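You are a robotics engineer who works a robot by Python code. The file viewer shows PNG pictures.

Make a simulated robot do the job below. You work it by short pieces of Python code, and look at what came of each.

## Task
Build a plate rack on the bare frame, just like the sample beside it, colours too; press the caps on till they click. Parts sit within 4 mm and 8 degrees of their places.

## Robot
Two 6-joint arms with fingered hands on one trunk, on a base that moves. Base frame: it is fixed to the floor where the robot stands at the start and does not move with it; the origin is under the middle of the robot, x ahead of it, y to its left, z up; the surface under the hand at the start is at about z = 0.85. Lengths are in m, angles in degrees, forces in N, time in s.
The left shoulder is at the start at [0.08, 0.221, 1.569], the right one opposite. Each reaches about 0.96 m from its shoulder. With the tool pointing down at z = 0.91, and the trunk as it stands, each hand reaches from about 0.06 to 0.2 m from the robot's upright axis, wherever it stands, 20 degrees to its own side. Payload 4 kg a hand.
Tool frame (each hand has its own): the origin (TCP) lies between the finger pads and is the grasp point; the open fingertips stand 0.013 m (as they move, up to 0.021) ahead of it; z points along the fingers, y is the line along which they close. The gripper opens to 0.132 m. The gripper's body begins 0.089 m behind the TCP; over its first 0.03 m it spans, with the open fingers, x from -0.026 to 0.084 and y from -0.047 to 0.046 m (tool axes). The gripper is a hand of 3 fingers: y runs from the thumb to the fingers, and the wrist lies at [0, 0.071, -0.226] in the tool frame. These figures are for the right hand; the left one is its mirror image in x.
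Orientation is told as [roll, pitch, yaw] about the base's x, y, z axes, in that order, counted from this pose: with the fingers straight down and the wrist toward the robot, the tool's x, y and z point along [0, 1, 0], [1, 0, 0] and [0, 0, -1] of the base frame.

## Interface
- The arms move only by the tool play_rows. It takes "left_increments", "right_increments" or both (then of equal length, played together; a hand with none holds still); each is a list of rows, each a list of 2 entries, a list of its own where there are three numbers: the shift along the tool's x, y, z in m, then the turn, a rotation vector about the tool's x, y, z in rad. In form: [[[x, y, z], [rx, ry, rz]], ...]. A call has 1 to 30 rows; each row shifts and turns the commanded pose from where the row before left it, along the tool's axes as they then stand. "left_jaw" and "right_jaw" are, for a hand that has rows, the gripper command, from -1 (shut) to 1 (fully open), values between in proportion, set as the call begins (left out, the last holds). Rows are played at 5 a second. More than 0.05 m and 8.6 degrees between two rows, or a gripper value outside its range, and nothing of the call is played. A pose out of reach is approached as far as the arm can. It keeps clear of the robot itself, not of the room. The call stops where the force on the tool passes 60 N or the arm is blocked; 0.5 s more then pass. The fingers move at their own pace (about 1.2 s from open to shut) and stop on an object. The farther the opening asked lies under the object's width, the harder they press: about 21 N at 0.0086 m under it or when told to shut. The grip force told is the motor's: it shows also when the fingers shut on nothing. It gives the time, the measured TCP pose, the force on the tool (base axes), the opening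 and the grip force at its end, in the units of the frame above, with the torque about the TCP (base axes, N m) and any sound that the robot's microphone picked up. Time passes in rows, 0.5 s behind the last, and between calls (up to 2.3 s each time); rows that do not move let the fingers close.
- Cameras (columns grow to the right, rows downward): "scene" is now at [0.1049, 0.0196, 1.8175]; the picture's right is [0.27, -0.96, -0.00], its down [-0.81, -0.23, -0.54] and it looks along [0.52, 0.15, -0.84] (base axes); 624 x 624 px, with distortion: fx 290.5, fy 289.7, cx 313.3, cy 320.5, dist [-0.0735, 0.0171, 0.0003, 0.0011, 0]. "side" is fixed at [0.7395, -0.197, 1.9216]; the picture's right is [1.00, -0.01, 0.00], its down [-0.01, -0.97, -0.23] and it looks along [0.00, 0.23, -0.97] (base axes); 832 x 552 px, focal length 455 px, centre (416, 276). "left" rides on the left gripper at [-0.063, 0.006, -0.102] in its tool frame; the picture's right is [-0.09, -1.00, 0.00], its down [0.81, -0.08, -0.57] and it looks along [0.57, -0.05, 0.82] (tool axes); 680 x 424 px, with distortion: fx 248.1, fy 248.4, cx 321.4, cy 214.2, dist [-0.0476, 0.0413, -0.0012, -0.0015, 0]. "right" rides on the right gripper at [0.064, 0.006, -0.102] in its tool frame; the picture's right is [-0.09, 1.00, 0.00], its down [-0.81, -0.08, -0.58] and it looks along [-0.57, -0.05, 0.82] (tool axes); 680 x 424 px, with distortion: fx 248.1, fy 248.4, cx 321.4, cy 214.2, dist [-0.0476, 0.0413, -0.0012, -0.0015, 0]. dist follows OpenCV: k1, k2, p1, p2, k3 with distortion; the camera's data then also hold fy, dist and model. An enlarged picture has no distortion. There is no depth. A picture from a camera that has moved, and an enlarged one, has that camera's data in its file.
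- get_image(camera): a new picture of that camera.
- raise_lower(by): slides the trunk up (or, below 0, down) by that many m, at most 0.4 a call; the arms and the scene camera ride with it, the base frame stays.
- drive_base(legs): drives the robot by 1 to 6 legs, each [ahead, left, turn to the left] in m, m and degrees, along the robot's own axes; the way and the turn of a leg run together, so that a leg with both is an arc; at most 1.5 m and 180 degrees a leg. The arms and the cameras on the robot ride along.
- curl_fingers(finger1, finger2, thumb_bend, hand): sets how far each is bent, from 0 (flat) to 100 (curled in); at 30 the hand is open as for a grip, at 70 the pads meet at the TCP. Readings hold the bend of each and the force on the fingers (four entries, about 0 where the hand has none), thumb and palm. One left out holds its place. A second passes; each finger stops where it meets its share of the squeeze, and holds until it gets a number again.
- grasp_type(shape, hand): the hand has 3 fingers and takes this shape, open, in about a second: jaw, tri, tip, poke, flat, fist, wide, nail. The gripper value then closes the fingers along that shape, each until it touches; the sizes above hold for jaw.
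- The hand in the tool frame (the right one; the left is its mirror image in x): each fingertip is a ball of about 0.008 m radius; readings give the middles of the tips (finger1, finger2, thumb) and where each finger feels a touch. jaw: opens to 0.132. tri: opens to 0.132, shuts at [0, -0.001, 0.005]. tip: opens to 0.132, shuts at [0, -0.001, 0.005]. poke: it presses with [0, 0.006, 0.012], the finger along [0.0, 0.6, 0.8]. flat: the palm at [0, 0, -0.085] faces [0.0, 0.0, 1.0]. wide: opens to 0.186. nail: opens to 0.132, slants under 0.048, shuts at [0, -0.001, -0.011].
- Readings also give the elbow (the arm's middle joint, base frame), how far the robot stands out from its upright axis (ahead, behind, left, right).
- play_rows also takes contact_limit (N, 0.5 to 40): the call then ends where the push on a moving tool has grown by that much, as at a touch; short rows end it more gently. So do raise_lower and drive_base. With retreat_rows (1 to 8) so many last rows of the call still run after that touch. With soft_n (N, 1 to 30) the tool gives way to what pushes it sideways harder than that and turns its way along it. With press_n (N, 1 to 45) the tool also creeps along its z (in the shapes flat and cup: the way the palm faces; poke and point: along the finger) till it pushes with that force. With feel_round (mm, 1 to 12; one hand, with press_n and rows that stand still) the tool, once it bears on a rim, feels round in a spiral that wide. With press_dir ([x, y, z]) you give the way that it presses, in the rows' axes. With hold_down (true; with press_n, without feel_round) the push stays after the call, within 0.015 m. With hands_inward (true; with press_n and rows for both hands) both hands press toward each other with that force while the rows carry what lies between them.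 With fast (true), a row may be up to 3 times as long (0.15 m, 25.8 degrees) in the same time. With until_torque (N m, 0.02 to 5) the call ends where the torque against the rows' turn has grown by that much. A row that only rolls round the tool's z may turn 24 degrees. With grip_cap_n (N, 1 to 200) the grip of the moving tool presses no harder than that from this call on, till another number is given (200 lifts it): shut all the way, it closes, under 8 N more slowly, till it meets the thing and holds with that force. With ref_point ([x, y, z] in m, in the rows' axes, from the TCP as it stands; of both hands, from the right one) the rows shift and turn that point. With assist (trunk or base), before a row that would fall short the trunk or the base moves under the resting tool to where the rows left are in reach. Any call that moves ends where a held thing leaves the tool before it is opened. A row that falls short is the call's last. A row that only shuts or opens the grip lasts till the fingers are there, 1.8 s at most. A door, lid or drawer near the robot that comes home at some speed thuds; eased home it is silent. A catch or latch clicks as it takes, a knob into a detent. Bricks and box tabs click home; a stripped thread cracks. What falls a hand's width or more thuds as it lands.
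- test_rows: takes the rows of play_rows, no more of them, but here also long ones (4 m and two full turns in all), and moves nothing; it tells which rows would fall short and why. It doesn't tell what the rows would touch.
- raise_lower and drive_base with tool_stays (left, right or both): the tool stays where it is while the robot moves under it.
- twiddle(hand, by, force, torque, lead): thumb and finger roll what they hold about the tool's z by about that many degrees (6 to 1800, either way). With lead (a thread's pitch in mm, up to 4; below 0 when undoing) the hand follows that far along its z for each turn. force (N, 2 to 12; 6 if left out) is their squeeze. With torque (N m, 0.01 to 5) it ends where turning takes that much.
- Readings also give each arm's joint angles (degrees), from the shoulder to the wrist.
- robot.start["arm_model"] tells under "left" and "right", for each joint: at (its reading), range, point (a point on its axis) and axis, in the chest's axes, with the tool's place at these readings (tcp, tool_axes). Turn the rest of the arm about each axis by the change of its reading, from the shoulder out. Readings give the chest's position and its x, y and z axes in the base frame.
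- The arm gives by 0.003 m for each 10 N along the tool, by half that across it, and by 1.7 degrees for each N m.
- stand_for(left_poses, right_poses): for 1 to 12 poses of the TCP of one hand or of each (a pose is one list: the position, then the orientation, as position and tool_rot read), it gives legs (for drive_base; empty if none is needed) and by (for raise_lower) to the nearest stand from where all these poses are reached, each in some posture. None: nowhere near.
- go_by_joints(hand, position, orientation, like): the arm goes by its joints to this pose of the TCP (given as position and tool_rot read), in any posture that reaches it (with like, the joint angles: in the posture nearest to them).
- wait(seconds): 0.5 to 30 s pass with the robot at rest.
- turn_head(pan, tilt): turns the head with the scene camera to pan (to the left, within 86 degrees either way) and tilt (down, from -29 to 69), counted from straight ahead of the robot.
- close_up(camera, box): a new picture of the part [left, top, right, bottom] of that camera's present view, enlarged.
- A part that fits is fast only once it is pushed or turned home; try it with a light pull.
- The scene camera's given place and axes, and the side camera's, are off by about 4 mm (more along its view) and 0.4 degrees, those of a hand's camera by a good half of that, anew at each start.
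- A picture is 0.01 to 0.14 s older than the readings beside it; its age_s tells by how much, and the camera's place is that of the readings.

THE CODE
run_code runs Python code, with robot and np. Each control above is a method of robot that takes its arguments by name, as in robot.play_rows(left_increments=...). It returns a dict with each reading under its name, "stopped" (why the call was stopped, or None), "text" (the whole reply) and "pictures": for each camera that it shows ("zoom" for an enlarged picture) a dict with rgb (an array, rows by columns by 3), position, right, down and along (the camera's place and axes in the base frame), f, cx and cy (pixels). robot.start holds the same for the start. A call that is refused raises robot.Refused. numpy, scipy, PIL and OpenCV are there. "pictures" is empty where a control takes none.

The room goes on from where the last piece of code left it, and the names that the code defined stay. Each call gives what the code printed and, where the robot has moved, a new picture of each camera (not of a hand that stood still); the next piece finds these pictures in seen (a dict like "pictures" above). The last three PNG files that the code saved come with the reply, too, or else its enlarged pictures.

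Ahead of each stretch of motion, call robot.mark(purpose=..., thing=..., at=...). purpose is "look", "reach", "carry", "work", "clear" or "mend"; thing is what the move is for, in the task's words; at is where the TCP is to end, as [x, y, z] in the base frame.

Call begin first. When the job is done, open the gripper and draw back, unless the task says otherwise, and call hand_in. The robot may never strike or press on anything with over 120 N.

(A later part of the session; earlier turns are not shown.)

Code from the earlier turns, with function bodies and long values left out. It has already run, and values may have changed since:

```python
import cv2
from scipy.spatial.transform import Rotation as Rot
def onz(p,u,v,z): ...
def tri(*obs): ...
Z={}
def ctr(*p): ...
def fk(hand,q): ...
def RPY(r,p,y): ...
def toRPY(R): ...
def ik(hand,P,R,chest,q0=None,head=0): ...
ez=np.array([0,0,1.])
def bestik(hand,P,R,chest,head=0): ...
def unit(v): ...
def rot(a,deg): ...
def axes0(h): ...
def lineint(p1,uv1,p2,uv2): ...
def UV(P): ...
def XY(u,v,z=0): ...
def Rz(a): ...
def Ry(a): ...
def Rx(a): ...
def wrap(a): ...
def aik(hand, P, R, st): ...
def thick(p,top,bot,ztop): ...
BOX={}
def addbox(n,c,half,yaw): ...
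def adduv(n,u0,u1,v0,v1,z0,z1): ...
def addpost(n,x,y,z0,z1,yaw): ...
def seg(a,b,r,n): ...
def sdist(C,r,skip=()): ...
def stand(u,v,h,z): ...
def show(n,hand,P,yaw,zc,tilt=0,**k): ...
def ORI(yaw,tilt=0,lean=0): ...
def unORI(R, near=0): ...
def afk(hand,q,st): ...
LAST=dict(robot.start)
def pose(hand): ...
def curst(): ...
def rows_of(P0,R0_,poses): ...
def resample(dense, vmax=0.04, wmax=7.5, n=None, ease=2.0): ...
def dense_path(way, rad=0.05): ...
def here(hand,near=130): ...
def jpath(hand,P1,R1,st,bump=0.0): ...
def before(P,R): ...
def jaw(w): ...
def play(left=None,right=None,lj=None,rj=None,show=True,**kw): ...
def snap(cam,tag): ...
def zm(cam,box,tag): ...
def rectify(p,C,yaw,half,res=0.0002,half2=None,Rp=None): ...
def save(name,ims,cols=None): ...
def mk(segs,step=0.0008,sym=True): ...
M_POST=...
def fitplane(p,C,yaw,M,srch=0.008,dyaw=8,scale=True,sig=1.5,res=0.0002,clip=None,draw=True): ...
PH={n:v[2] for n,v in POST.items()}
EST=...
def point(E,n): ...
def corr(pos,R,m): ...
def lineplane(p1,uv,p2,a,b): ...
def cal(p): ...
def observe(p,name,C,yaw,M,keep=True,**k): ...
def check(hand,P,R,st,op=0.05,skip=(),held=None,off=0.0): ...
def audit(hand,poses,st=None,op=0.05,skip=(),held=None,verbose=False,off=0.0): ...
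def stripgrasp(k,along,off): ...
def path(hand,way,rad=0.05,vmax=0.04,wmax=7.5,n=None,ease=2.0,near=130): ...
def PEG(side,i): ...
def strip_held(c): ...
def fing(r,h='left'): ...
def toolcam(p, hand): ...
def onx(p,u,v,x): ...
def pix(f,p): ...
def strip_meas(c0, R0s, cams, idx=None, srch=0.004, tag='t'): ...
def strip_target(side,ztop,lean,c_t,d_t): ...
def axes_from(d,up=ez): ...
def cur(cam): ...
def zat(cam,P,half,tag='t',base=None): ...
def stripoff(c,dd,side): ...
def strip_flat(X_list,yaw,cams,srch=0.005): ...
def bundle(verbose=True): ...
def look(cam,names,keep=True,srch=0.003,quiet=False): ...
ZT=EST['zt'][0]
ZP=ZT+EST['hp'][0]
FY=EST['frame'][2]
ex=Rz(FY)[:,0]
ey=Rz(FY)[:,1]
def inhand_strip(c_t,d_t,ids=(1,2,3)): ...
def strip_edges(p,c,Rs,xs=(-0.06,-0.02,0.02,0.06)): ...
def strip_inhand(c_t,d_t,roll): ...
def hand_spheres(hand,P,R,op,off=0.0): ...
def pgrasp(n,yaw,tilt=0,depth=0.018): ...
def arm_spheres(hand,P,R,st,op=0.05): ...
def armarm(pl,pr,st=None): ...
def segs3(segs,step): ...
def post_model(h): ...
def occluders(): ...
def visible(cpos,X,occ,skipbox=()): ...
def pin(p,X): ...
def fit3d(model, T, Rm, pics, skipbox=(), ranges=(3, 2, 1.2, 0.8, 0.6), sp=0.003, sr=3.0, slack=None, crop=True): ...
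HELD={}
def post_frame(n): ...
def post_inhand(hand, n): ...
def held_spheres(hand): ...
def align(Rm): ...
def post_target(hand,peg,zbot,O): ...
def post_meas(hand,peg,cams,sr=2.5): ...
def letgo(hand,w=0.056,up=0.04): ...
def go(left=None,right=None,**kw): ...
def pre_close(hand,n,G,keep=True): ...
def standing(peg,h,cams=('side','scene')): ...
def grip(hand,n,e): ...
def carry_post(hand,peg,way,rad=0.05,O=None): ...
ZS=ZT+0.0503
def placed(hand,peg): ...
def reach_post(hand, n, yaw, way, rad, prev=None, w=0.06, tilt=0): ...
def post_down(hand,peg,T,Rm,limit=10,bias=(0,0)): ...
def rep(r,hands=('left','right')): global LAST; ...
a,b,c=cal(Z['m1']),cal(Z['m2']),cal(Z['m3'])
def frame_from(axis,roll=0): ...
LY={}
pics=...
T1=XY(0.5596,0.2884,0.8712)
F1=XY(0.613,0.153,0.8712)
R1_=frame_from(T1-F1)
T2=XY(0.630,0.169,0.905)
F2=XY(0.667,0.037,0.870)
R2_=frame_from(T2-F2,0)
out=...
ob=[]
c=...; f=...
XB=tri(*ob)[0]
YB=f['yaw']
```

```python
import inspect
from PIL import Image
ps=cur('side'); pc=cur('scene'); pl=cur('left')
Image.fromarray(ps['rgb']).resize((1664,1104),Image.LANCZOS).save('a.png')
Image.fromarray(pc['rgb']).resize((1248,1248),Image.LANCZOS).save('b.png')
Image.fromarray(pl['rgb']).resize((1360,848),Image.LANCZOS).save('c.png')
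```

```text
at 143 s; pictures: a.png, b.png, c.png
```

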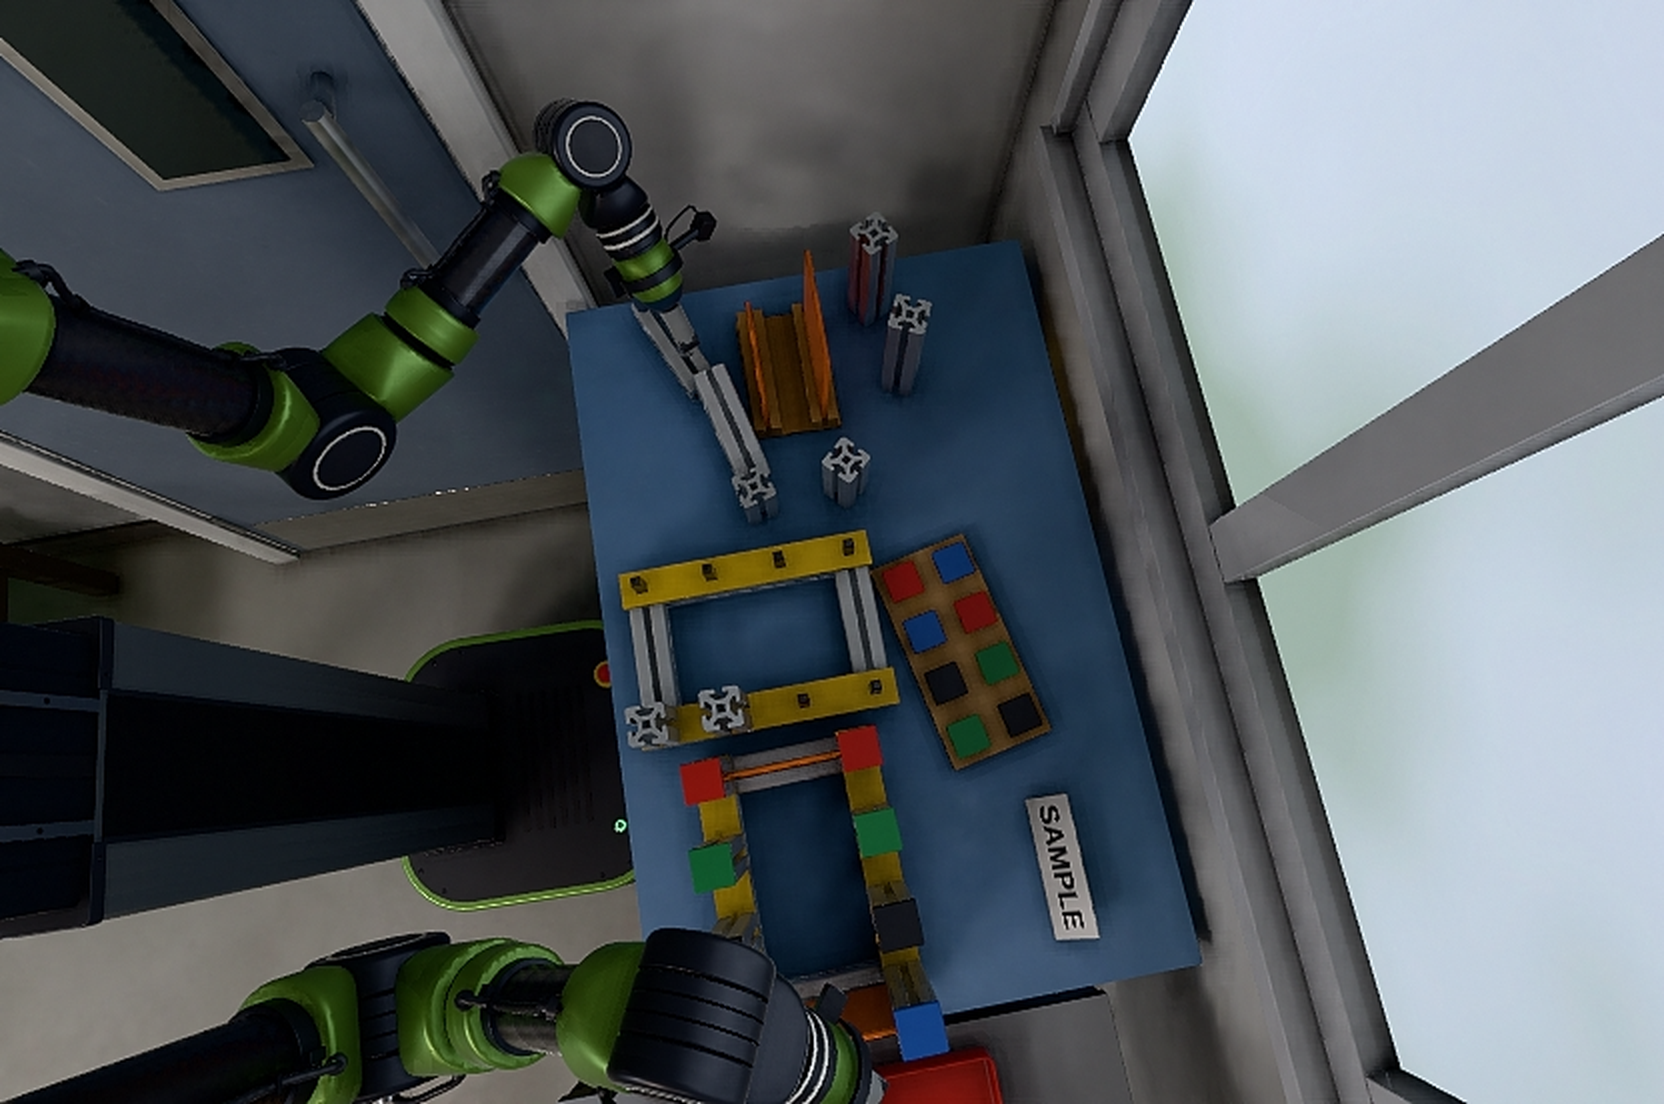

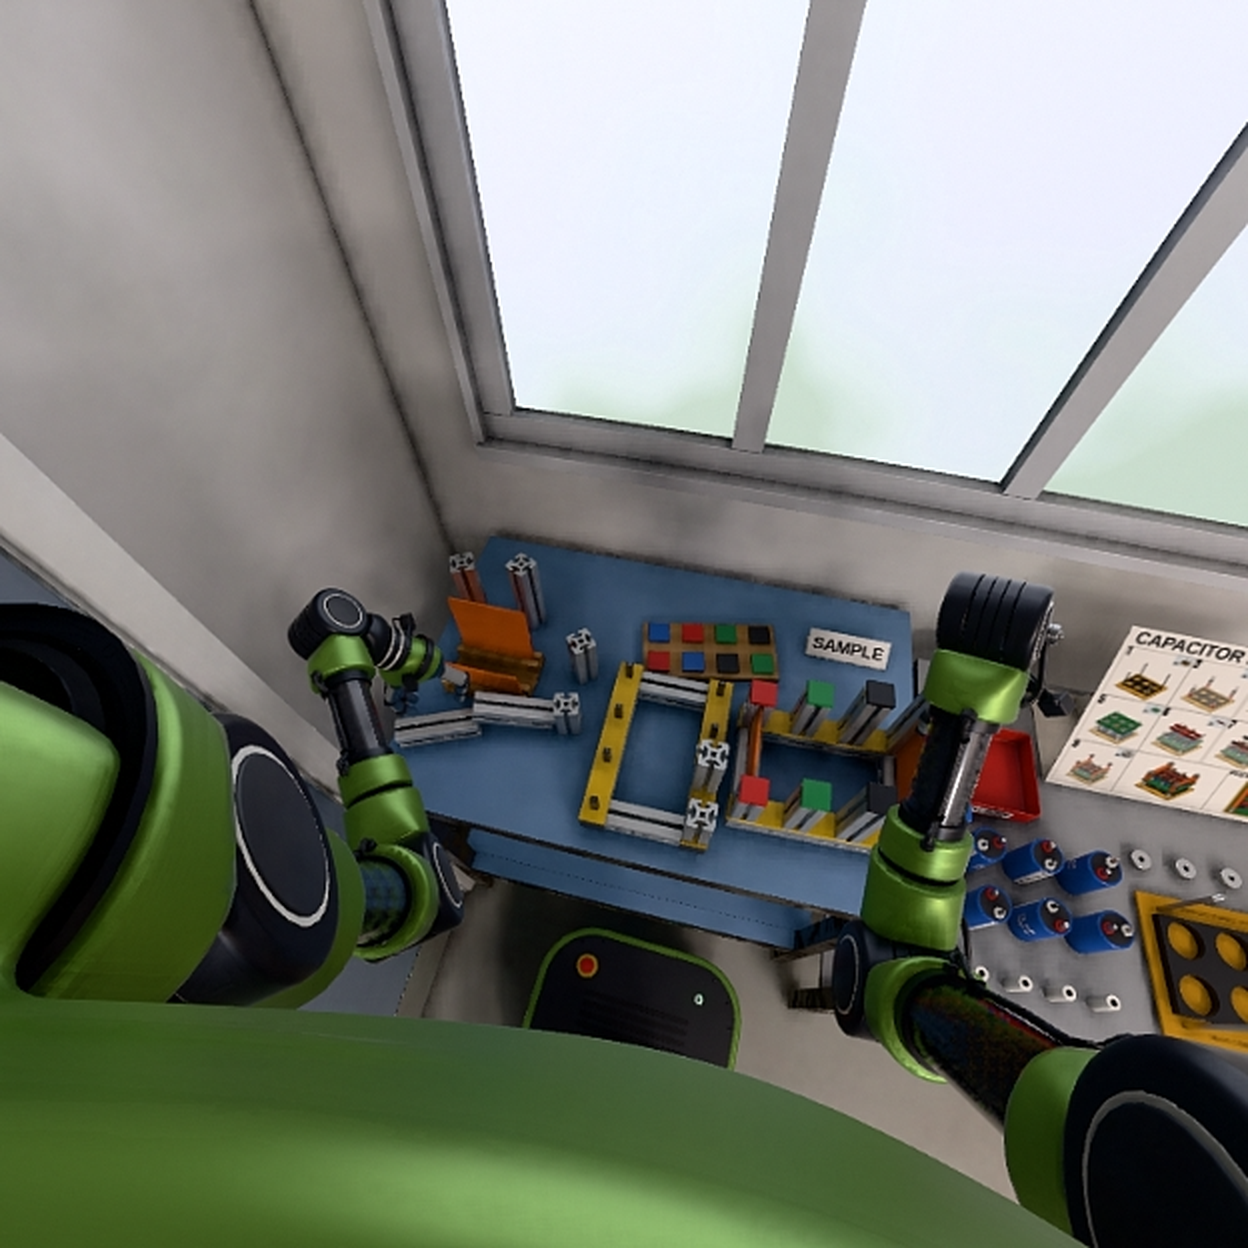

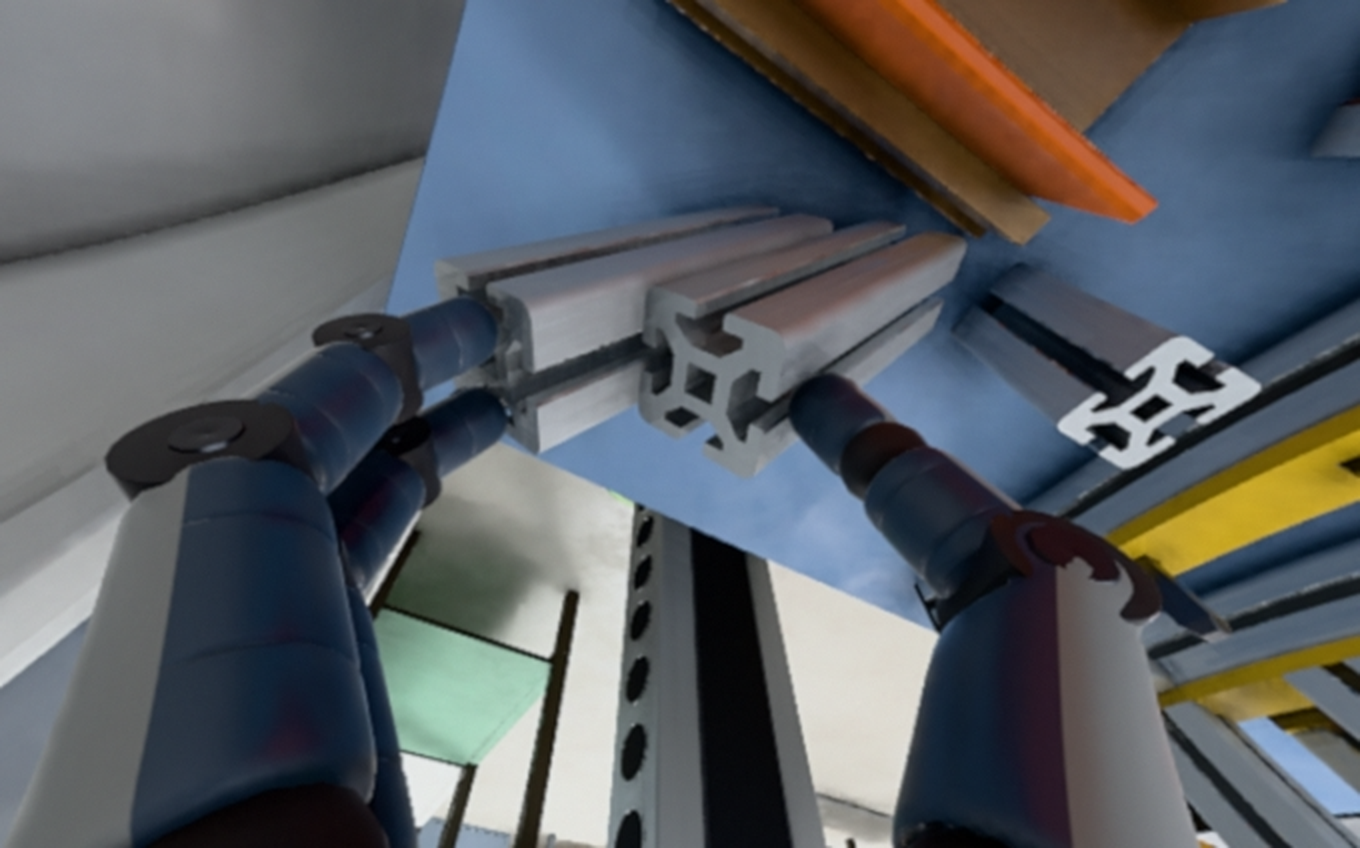

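```python
print(LAST['text'][:3000])
ob=[];ys=[];ims=[]
for c in ('side','scene'):
    p=cal(zat(c,XB,0.035)); f=fitplane(p,XB,YB,M_POST,srch=0.004,dyaw=3); ob.append(pix(f,p)); ys.append(f['yaw']); ims.append(f['im'])
Y,e=tri(*ob); print(Y,e,ys); save('a.png',ims)
EST['B']=np.array([Y[0],Y[1],np.mean(ys),0.0])
G,O=pgrasp('B',np.mean(ys)+90,0,0.016)
P,R=pose('left')
pl=path('left',[(P+np.array([0.02,-0.04,0.02]),(122,0,0)),(G+ez*0.06,O),(G+ez*0.028,O)],rad=0.04,vmax=0.036,ease=2.5)
audit('left',pl,op=0.06); audit('left',[(G+ez*d,ORI(*O)) for d in (0.02,0.01,0)],op=0.058,skip=('B',))
print(G,O,BOX['X2'])
```

```text
time_s: 142.5
left_position: [0.5542, 0.2968, 0.9783]
left_tool_rot: [0.4, -2.0, 123.7]
left_ft_force: [-1.1, 1.9, 0.7]
left_moment: [0.08, 0.05, -0.01]
left_grip_width: 0.0659
left_finger_force: 0.0
left_shape: jaw
left_bend: [50.0, 50.0, 49.0]
left_finger forces: [1.9, 1.9, 0.0, 0.0, 0.1, 0.0]
left_fingertips: [[-0.0118, 0.0409, 0.0059], [0.0119, 0.0417, 0.0061], [-0.0003, -0.0421, 0.0034]]
left_touch: [[-0.0121, 0.0371, 0.01], [0.0109, 0.0362, 0.0096], -]
left_joint angles: [40.2, 4.1, 0.0, 97.1, 38.7, -107.6, 86.1]
left_elbow: [0.2871, 0.0944, 1.1762]
right_position: [0.7069, -0.3937, 1.1795]
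right_tool_rot: [9.7, 0.0, 150.1]
right_ft_force: [0.1, 0.1, 0.4]
right_moment: [0.0, -0.01, 0.03]
right_grip_width: 0.0568
right_finger_force: 0.1
right_shape: jaw
right_bend: [53.0, 53.0, 52.0]
right_finger forces: [0.1, 0.0, 0.0, 0.0, 0.0, 0.0]
right_fingertips: [[0.0118, 0.0368, 0.0048], [-0.0122, 0.0361, 0.0048], [-0.0002, -0.0381, 0.0046]]
right_joint angles: [-2.7, 9.2, 0.0, 126.1, -31.8, -104.3, -160.3]
right_elbow: [0.3995, -0.3728, 1.1849]
left joints allow a turn about the tool's z of: [10.0, -80.0]
trunk travel left (down, up): [-0.803, 0.037]
robot x, y, heading: [0.1939, -0.1809, 7.3]
stands out: [0.549, 0.29, 0.552, 0.331]
chest position: [0.1974, -0.1803, 1.5503]
chest axes: [[0.9915, 0.1302, -0.001], [-0.1302, 0.9915, -0.0008], [0.0009, 0.0009, 1.0]]
head pan, tilt: [15.7, 57.3]
stops so far: 1
[0.6515 0.1121 0.9303] [0.0001, 0.0001] [np.float64(24.68685050735272), np.float64(24.93984582194813)]
left {'n': 9, 'bad': [], 'spare': 0.173, 'm': (8, 0, [40, 4, 97, 39, -107, 87]), 'arm': (0.089, 'handle', 0), 'hand': (0.011, 'B', 8)}
left {'n': 3, 'bad': [], 'spare': 0.154, 'm': (26, 0, [11, 2, 92, 40, -89, 97]), 'arm': (0.12, 'big', 2), 'hand': (0.011, 'X2', 2)}
[0.6515 0.1121 0.92  ] (np.float64(114.81334816465042), 0, 0) (array([0.6213, 0.2002, 0.8903]), array([0.02, 0.02, 0.07]), array([[ 0.9077, -0.1575, -0.389 ],
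       [ 0.4178,  0.2524,  0.8727],
       [-0.0393, -0.9547,  0.295 ]]))
at 143 s; pictures: a.png
```

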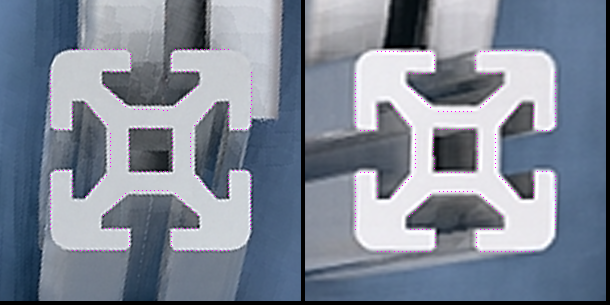

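```python
r=robot.get_image(camera='left'); print(r['text'][:1500])
```

```text
taken
at 143 s; pictures: none, as the robot has not moved
```

```python
r=rep(robot.wait(seconds=0.5)); fing(r,'left'); print(r['left_mean force'] if 'left_mean force' in r else [k for k in r])
```

```text
t 143.5 stop: None | chest z 1.5503
  left [0.5551 0.2957 0.9767] ori [123.7   0.4  -0.2] F [-0.6, -0.4, 0.5] M [0.0, 0.05, 0.03] w 0.0592 g 0.0 q [  41    4   96   40 -108   86]
  right [ 0.7082 -0.3937  1.1794] ori [150.1   9.7   0. ] F [0.0, 0.9, 0.2] M [-0.01, 0.01, 0.0] w 0.0568 g 0.1 q [  -3    9  126  -32 -104 -160]
  bend [52.0, 52.0, 51.0] ff [0.0, 0.0, 0.0, 0.1, 0.0, 0.0] tips [[-0.0127, 0.037, 0.0057], [0.0123, 0.037, 0.0065], [-0.0002, -0.0386, 0.004]] touch None
[-0.13, -0.05, 0.24]
at 144 s; pictures: scene, side
```

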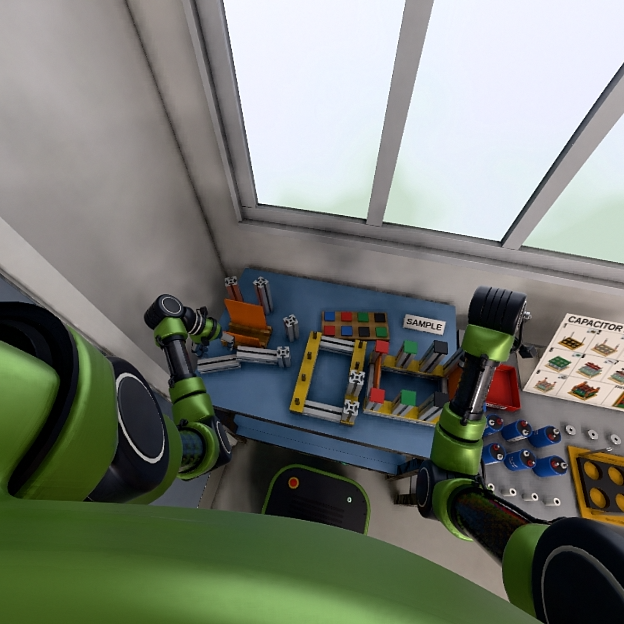

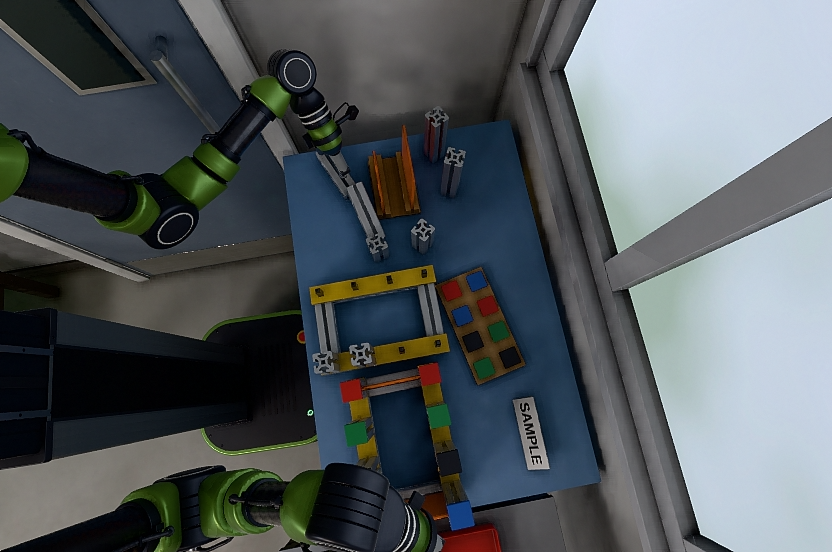

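```python
P,R=pose('left')
pl=path('left',[(P+np.array([0.02,-0.04,0.02]),(122,0,0)),(G+ez*0.068,O),(G,O)],rad=0.035,vmax=0.036,ease=3)
o=audit('left',pl,op=0.059)
robot.mark(purpose='reach',thing='8 cm post',at=G.tolist())
r=go(left=pl); fing(r)
e=pre_close('left','B',G,keep=False)
```

```text
left {'n': 11, 'bad': [], 'spare': 0.154, 'm': (8, 0, [40, 4, 97, 41, -107, 86]), 'arm': (0.085, 'door', 0), 'hand': (0.006, 'B', 9)}
t 146.1 stop: None | chest z 1.5515
  left [0.6533 0.1093 0.9211] ori [115.1  -0.4   0.1] F [-0.1, 0.8, 0.2] M [0.04, 0.01, 0.01] w 0.0592 g 0.1 q [ 11   2  89  40 -87  95]
  bend [52.0, 52.0, 51.0] ff [0.1, 0.0, 0.1, 0.0, 0.0, 0.0] tips [[-0.0127, 0.037, 0.0057], [0.0123, 0.037, 0.0065], [-0.0002, -0.0386, 0.004]] touch None
B left [0.6532 0.1121 0.9312] yaw 24.69 s 0.990 sc 5.05  grasp error mm [-0.8  2.4 -2.2]
at 146 s; pictures: scene, left, side, a.png
```

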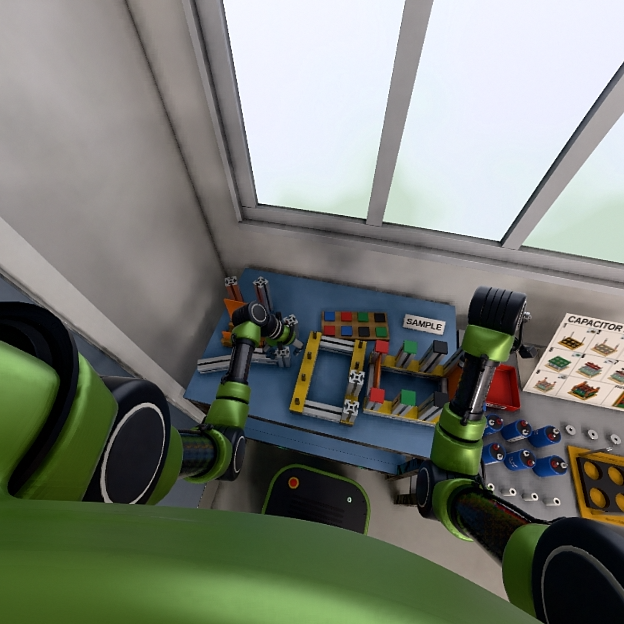

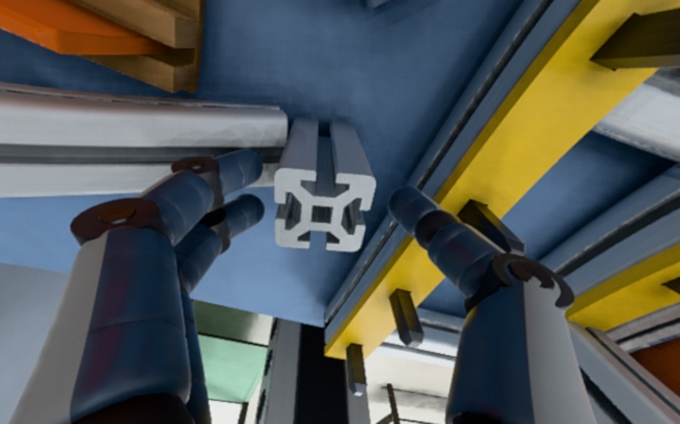

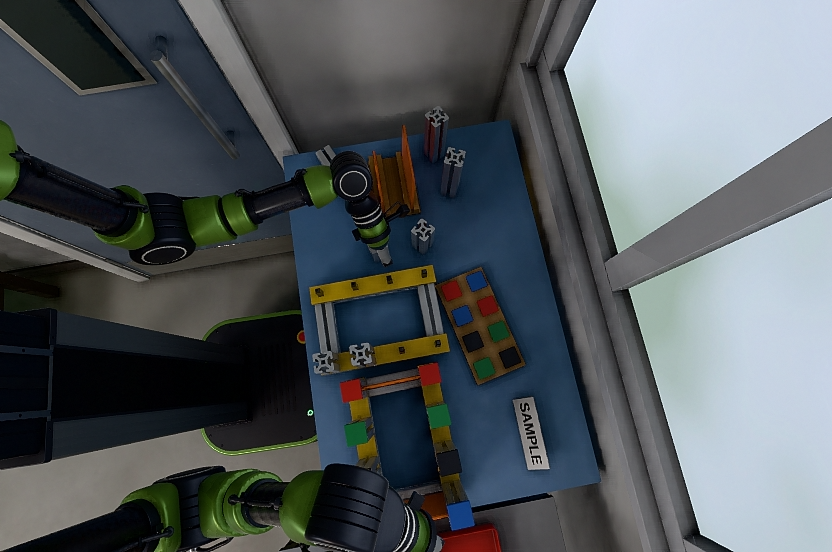

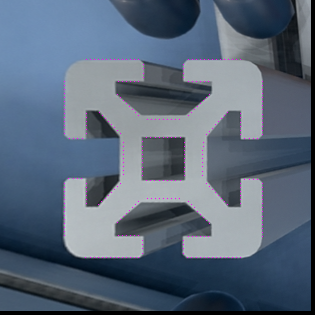

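```python
def grip(hand,n,e,cap=11):
    P,R=pose(hand); e=np.array([e[0],e[1],np.clip(e[2],-0.003,0.001)])
    r=play(**{hand:[(P+e,R)]*5,hand[0]+'j':-1},grip_cap_n=cap); fing(r,hand); post_inhand(hand,n); return r
r=grip('left','B',e)
```

```text
t 147.7 stop: None | chest z 1.5515
  left [0.6533 0.114  0.9171] ori [115.1  -0.5   0.1] F [0.0, 0.0, -0.5] M [-0.03, -0.02, 0.0] w 0.0343 g 7.9 q [ 12   2  89  40 -86  95]
  bend [61.0, 61.0, 60.0] ff [3.1, 2.9, 0.0, 0.0, 41.1, 0.0] tips [[-0.0119, 0.023, 0.0053], [0.0115, 0.0227, 0.0036], [-0.0004, -0.0243, 0.0026]] touch [[-0.0109, 0.0175, 0.0042], [0.0118, 0.0172, 0.0039], [0.002, -0.0217, 0.0017]]
  fit n [289] median mm 0.08 shifts [[-0.0, -0.0, -0.0]]
  top in tool [ 0.0006 -0.0036 -0.0153] axis tilt deg [1.7284 0.8861] yaw 24.081135330865667
at 148 s; pictures: scene, left, side, a.png
```

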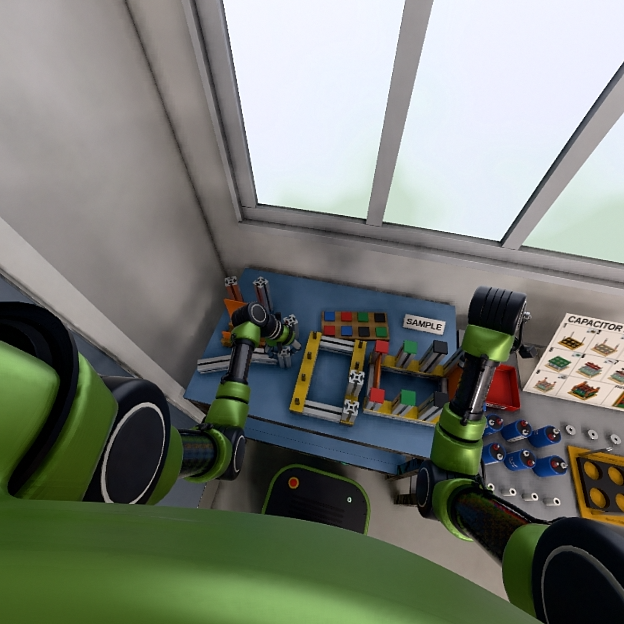

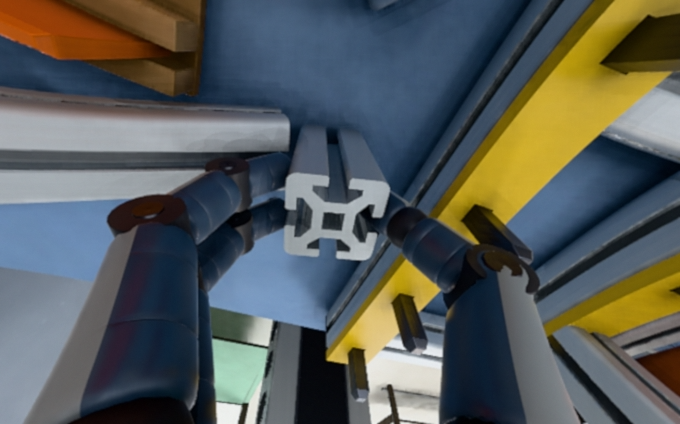

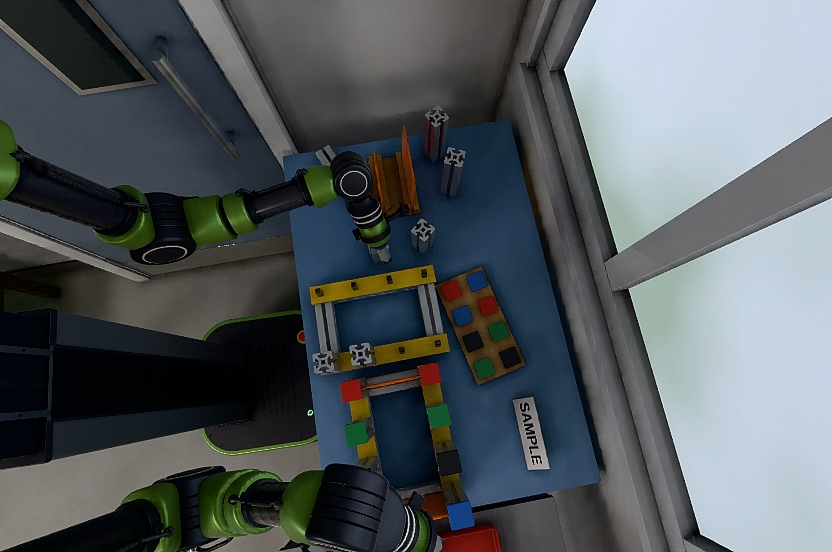

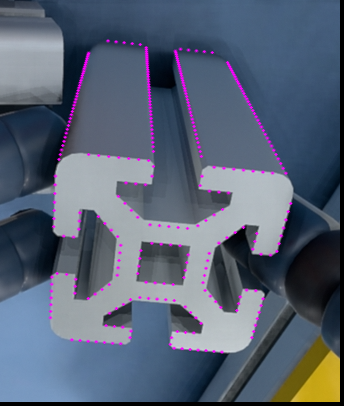

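```python
T,Rm=carry_post('left','L1',lambda P,Ph:[(P+np.array([0.001,-0.004,0.075]),(114,0,0)),(np.r_[(0.6*P+0.4*Ph)[:2],Ph[2]+0.02],(108,0,0))],rad=0.035)
fing(LAST)
```

```text
left {'n': 7, 'bad': [], 'spare': 0.167, 'm': (12, 4, [6, -7, 117, 41, -103, 105]), 'arm': (0.135, 'big', 0), 'hand': (0.034, 'X2', 0), 'held': (0.005, 'X2', 0)}
NOT PLAYED
Traceback (most recent call last):
  File "code96", line 2, in <module>
    T,Rm=carry_post('left','L1',lambda P,Ph:[(P+np.array([0.001,-0.004,0.075]),(114,0,0)),(np.r_[(0.6*P+0.4*Ph)[:2],Ph[2]+0.02],(108,0,0))],rad=0.035)
         ~~~~~~~~~~^^^^^^^^^^^^^^^^^^^^^^^^^^^^^^^^^^^^^^^^^^^^^^^^^^^^^^^^^^^^^^^^^^^^^^^^^^^^^^^^^^^^^^^^^^^^^^^^^^^^^^^^^^^^^^^^^^^^^^^^^^^^^^^^^^^
  File "code78", line 15, in carry_post
    if o['hand'][0]<0.004 or o['arm'][0]<0.005 or o['held'][0]<0.006: print('NOT PLAYED'); raise SystemExit
                                                                                           ^^^^^^^^^^^^^^^^
SystemExit
at 148 s; pictures: none, as the robot has not moved
```

```python
def carry_post(hand,peg,way,rad=0.05,O=None,minheld=0.006,skip=(),wmax=7.5):
    n=HELD[hand][0]; Ph,Rh=post_target(hand,peg,ZP+0.009,O or (FY+90,0,0)); oh=unORI(Rh,100)
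    pl=path(hand,way(pose(hand)[0],Ph)+[(Ph+ez*0.016,oh),(Ph,oh)],rad=rad,vmax=0.038,ease=3,wmax=wmax)
    o=audit(hand,pl[1:-2],op=0.036,skip=(n,)+skip,held=held_spheres(hand))
    if o['hand'][0]<0.004 or o['arm'][0]<0.005 or o['held'][0]<minheld: print('NOT PLAYED'); raise SystemExit
    robot.mark(purpose='carry',thing='%d cm post to its peg'%round(PH[n]*100),at=(Ph-ez*0.049).tolist())
    r=go(**{hand:pl}); return post_meas(hand,peg,[hand,'side','scene'])
T,Rm=carry_post('left','L1',lambda P,Ph:[(P+np.array([0.003,-0.007,0.085]),(114,0,0)),(np.r_[(0.6*P+0.4*Ph)[:2],Ph[2]+0.02],(108,0,0))],rad=0.035,minheld=0.003)
fing(LAST)
```

```text
left {'n': 7, 'bad': [], 'spare': 0.167, 'm': (12, 4, [7, -6, 117, 41, -103, 105]), 'arm': (0.135, 'big', 0), 'hand': (0.035, 'X2', 0), 'held': (0.006, 'X2', 0)}
t 150.2 stop: None | chest z 1.551
  left [0.5224 0.0093 1.0156] ori [100.3  -2.3   0. ] F [0.3, -0.9, -0.4] M [0.0, 0.01, -0.01] w 0.0322 g 10.7 q [ -1 -19 125  40 -98 102]
  fit n [135, 209, 233] median mm 0.16 shifts [[-0.6, 0.9, -0.1], [-0.0, 0.0, 0.0], [0.0, -0.0, -0.0]]
  bottom off along/across/up mm [ 0.13 -1.24 10.54] rot deg [-0.94  0.01  0.1 ] | in tool [ 0.0005 -0.005  -0.0143]
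  bend [62.0, 61.0, 60.0] ff [4.7, 4.6, 0.1, 0.0, 46.1, 0.0] tips [[-0.0122, 0.0227, 0.0054], [0.0121, 0.0234, 0.0055], [-0.0004, -0.0243, 0.0026]] touch [[-0.0115, 0.0164, 0.0052], [0.0121, 0.0176, 0.0051], [0.0022, -0.0229, 0.0024]]
at 150 s; pictures: scene, left, side, a.png
```

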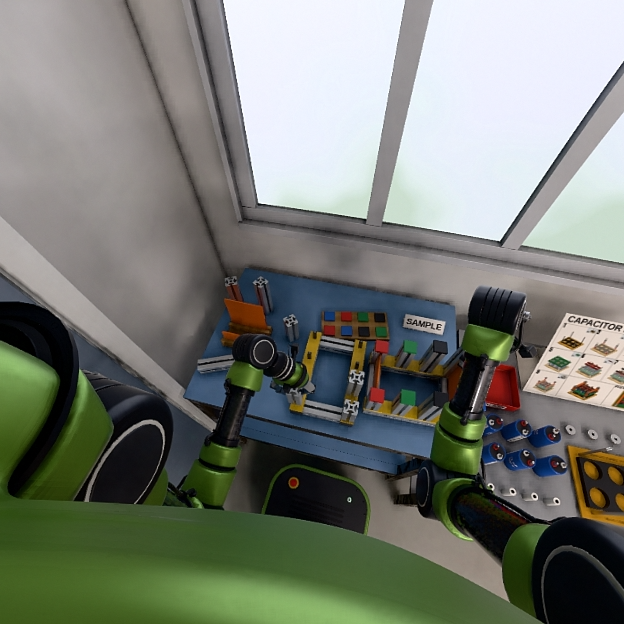

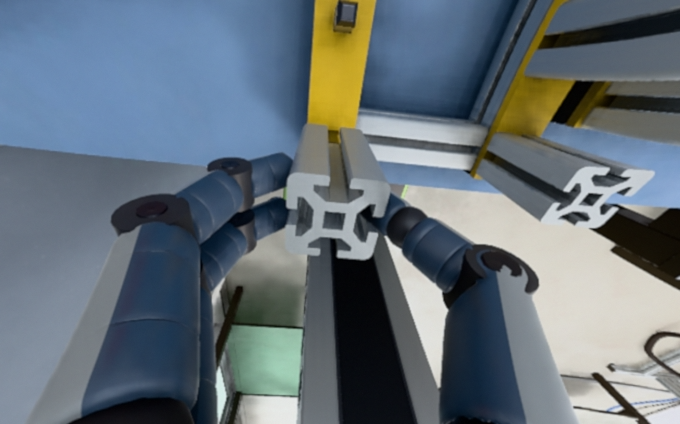

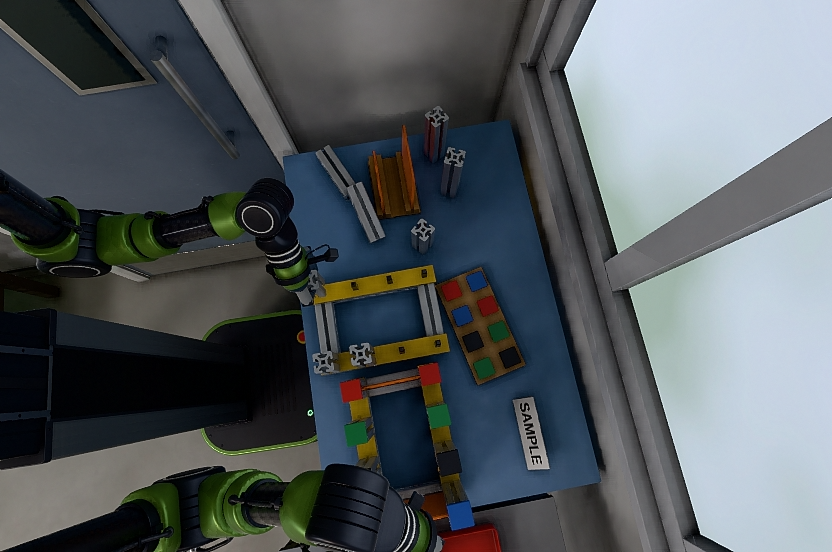

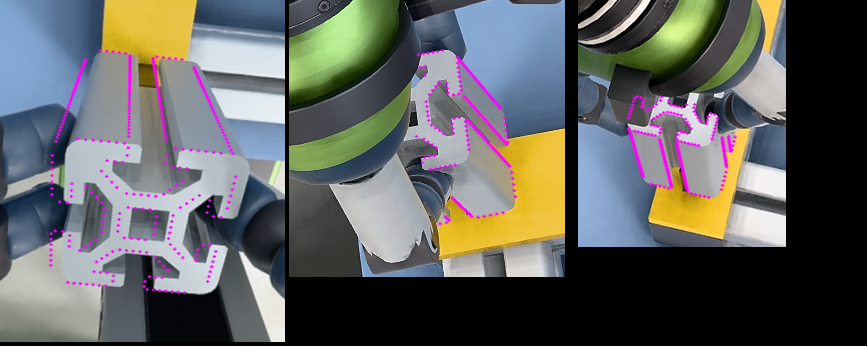

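```python
def post_meas(hand,peg,cams,sr=2.5,refit=True):
    n,t,Rt=HELD[hand]; P,R=pose(hand); T=P+R@t; Rm=R@Rt; h=PH[n]
    pics=[cal(zat(c,T-ez*h/2*(1 if c not in('left','right') else 0.7),h/2*0.75+0.03)) for c in cams]
    if refit and cams[0]==hand and pics[0]['position'][2]>T[2]+0.03:
        p=pics[0]; y=np.degrees(np.arctan2(Rm[1,0],Rm[0,0])); f=fitplane(p,T,y,M_POST,srch=0.006,dyaw=4); T=p['position']+(f['X']-p['position'])/f['s']*1.003; Rm=Rz(f['yaw']-y)@Rm
        T,Rm,_=fit3d(post_model(h),T,Rm,[p],(n,),ranges=(2,1.2,0.8),sr=2.0,slack=[1e-5]); print('  hand only: in tool',R.T@(T-P))
    T,Rm,ims=fit3d(post_model(h),T,Rm,pics,(n,),sr=sr,slack=[0.003 if c==hand else 0.0002 for c in cams]); save('a.png',ims)
    B=T-Rm[:,2]*h; e=B-PEG(peg[0],int(peg[1]))-ez*ZP; a=np.degrees(Rot.from_matrix(align(Rm).T).as_rotvec())
    print('  bottom off along/across/up mm',np.round(np.array([e@ex,e@ey,e[2]])*1e3,2),'rot deg',np.round([a@ex,a@ey,a[2]],2),'| in tool',R.T@(T-P))
    return T,Rm
T,Rm=post_meas('left','L1',['left','side','scene'])
```

```text
fit n [317] median mm 0.07 shifts [[-0.0, -0.0, -0.0]]
  hand only: in tool [ 0.001  -0.0068 -0.0141]
  fit n [300, 209, 233] median mm 0.11 shifts [[-0.3, -1.8, -0.4], [-0.0, 0.0, 0.0], [0.0, -0.0, -0.0]]
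  bottom off along/across/up mm [ 0.08 -1.33 10.66] rot deg [-0.93  0.05 -0.03] | in tool [ 0.0005 -0.0052 -0.0144]
at 150 s; pictures: a.png
```

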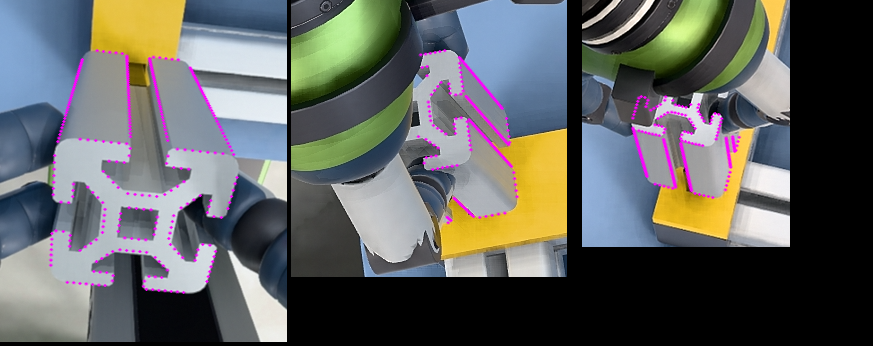

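```python
def post_down(hand,peg,T,Rm,limit=10,bias=(0,0),**kw):
    n=HELD[hand][0]; h=PH[n]; P,R=pose(hand); dR=align(Rm); B=T-Rm[:,2]*h
    HELD[hand]=(n,R.T@(T-P),R.T@Rm)
    Bt=PEG(peg[0],int(peg[1]))+ez*B[2]+ex*bias[0]+ey*bias[1]; P1=Bt+dR@(P-B); R1=dR@R
    gap=B[2]-ZP; tot=B[2]-ZS
    ds=[min(0.001,gap*0.2),gap*0.5,gap+0.001,gap+0.004,gap+0.007]+list(np.arange(gap+0.012,tot-0.003,0.005))+[tot-0.001,tot+0.002,tot+0.0045]
    r=play(**{hand:[(P1-ez*d,R1) for d in ds]},contact_limit=limit,**kw); print('  went down %.1f of %.1f mm'%((P-pose(hand)[0])[2]*1e3,tot*1e3)); fing(r,hand)
    T,Rm=post_meas(hand,peg,[hand,'side','scene']); B=T-Rm[:,2]*h
    if abs(B[2]-ZS)>0.0025: print('NOT SEATED'); raise SystemExit
    placed(hand,peg)
post_down('left','L1',T,Rm,limit=8,grip_cap_n=6)
```

```text
t 153.5 stop: stopped in row 13 (left hand): the force on the tool changed by as much as  | chest z 1.5509
  left [0.521  0.0074 0.9688] ori [100.3  -2.3  -0.9] F [0.2, -0.3, 0.5] M [-0.03, -0.02, 0.01] w 0.0299 g 6.1 q [ -2 -20 118  39 -92  97]
  went down 46.8 of 48.5 mm
  bend [61.0, 61.0, 60.0] ff [2.3, 2.2, 0.0, 0.0, 46.5, 0.1] tips [[-0.0122, 0.0227, 0.0054], [0.0121, 0.0234, 0.0055], [0.0002, -0.0243, 0.0033]] touch [[-0.0108, 0.0158, 0.005], [0.011, 0.0157, 0.0045], [0.0015, -0.024, 0.0032]]
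  fit n [314] median mm 0.07 shifts [[-0.0, -0.0, -0.0]]
  hand only: in tool [-0.0014 -0.005  -0.0133]
  fit n [292, 208, 207] median mm 0.10 shifts [[1.0, 0.1, -0.3], [-0.0, 0.0, 0.0], [0.0, -0.0, -0.0]]
  bottom off along/across/up mm [ -0.78  -1.79 -37.01] rot deg [-0.07  0.06  0.18] | in tool [-0.0004 -0.005  -0.0136]
at 153 s; pictures: scene, left, side, a.png
```

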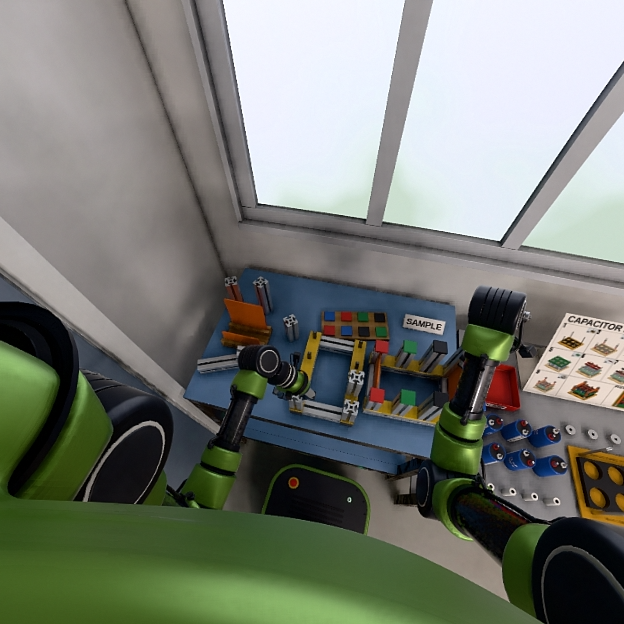

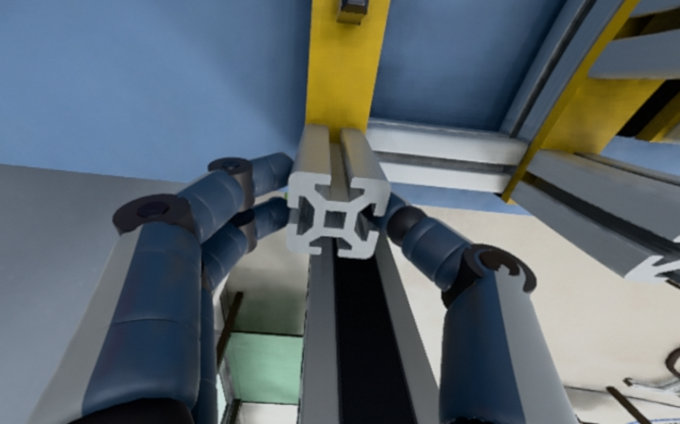

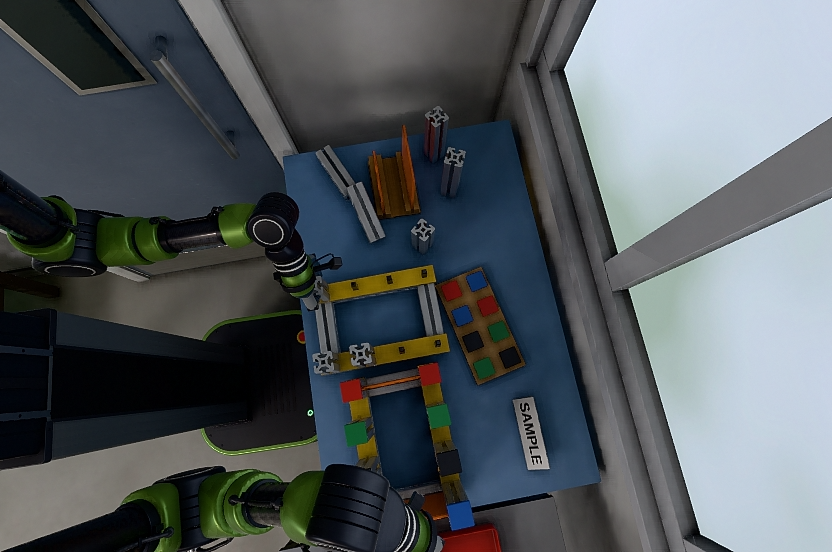

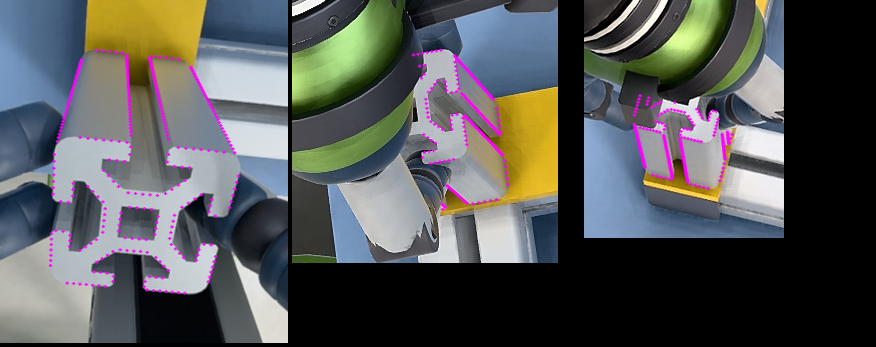

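```python
def release(hand,w=0.062,thing='post on its peg',n=3):
    P,R=pose(hand); robot.mark(purpose='clear',thing=thing,at=P.tolist())
    r=play(**{hand:[(P,R)]*n,hand[0]+'j':jaw(w)},grip_cap_n=200); fing(r,hand)
    free=max(r[hand+'_finger forces'])<0.8 and r[hand+'_grip_width']>w-0.006
    print('  free' if free else '  NOT FREE'); return free
release('left')
save('a.png',[zat('left',pose('left')[0],0.05)['rgb']])
```

```text
t 155.8 stop: None | chest z 1.551
  left [0.5208 0.0079 0.9683] ori [100.3  -2.3  -1. ] F [-0.5, -0.1, -0.4] M [-0.01, 0.02, -0.01] w 0.0619 g 0.1 q [ -2 -20 118  39 -92  97]
  bend [51.0, 52.0, 51.0] ff [0.1, 0.1, 0.0, 0.1, 0.0, 0.0] tips [[-0.0122, 0.0388, 0.0052], [0.0128, 0.0392, 0.0048], [0.0005, -0.0399, 0.0042]] touch None
  free
at 156 s; pictures: scene, left, side, a.png
```

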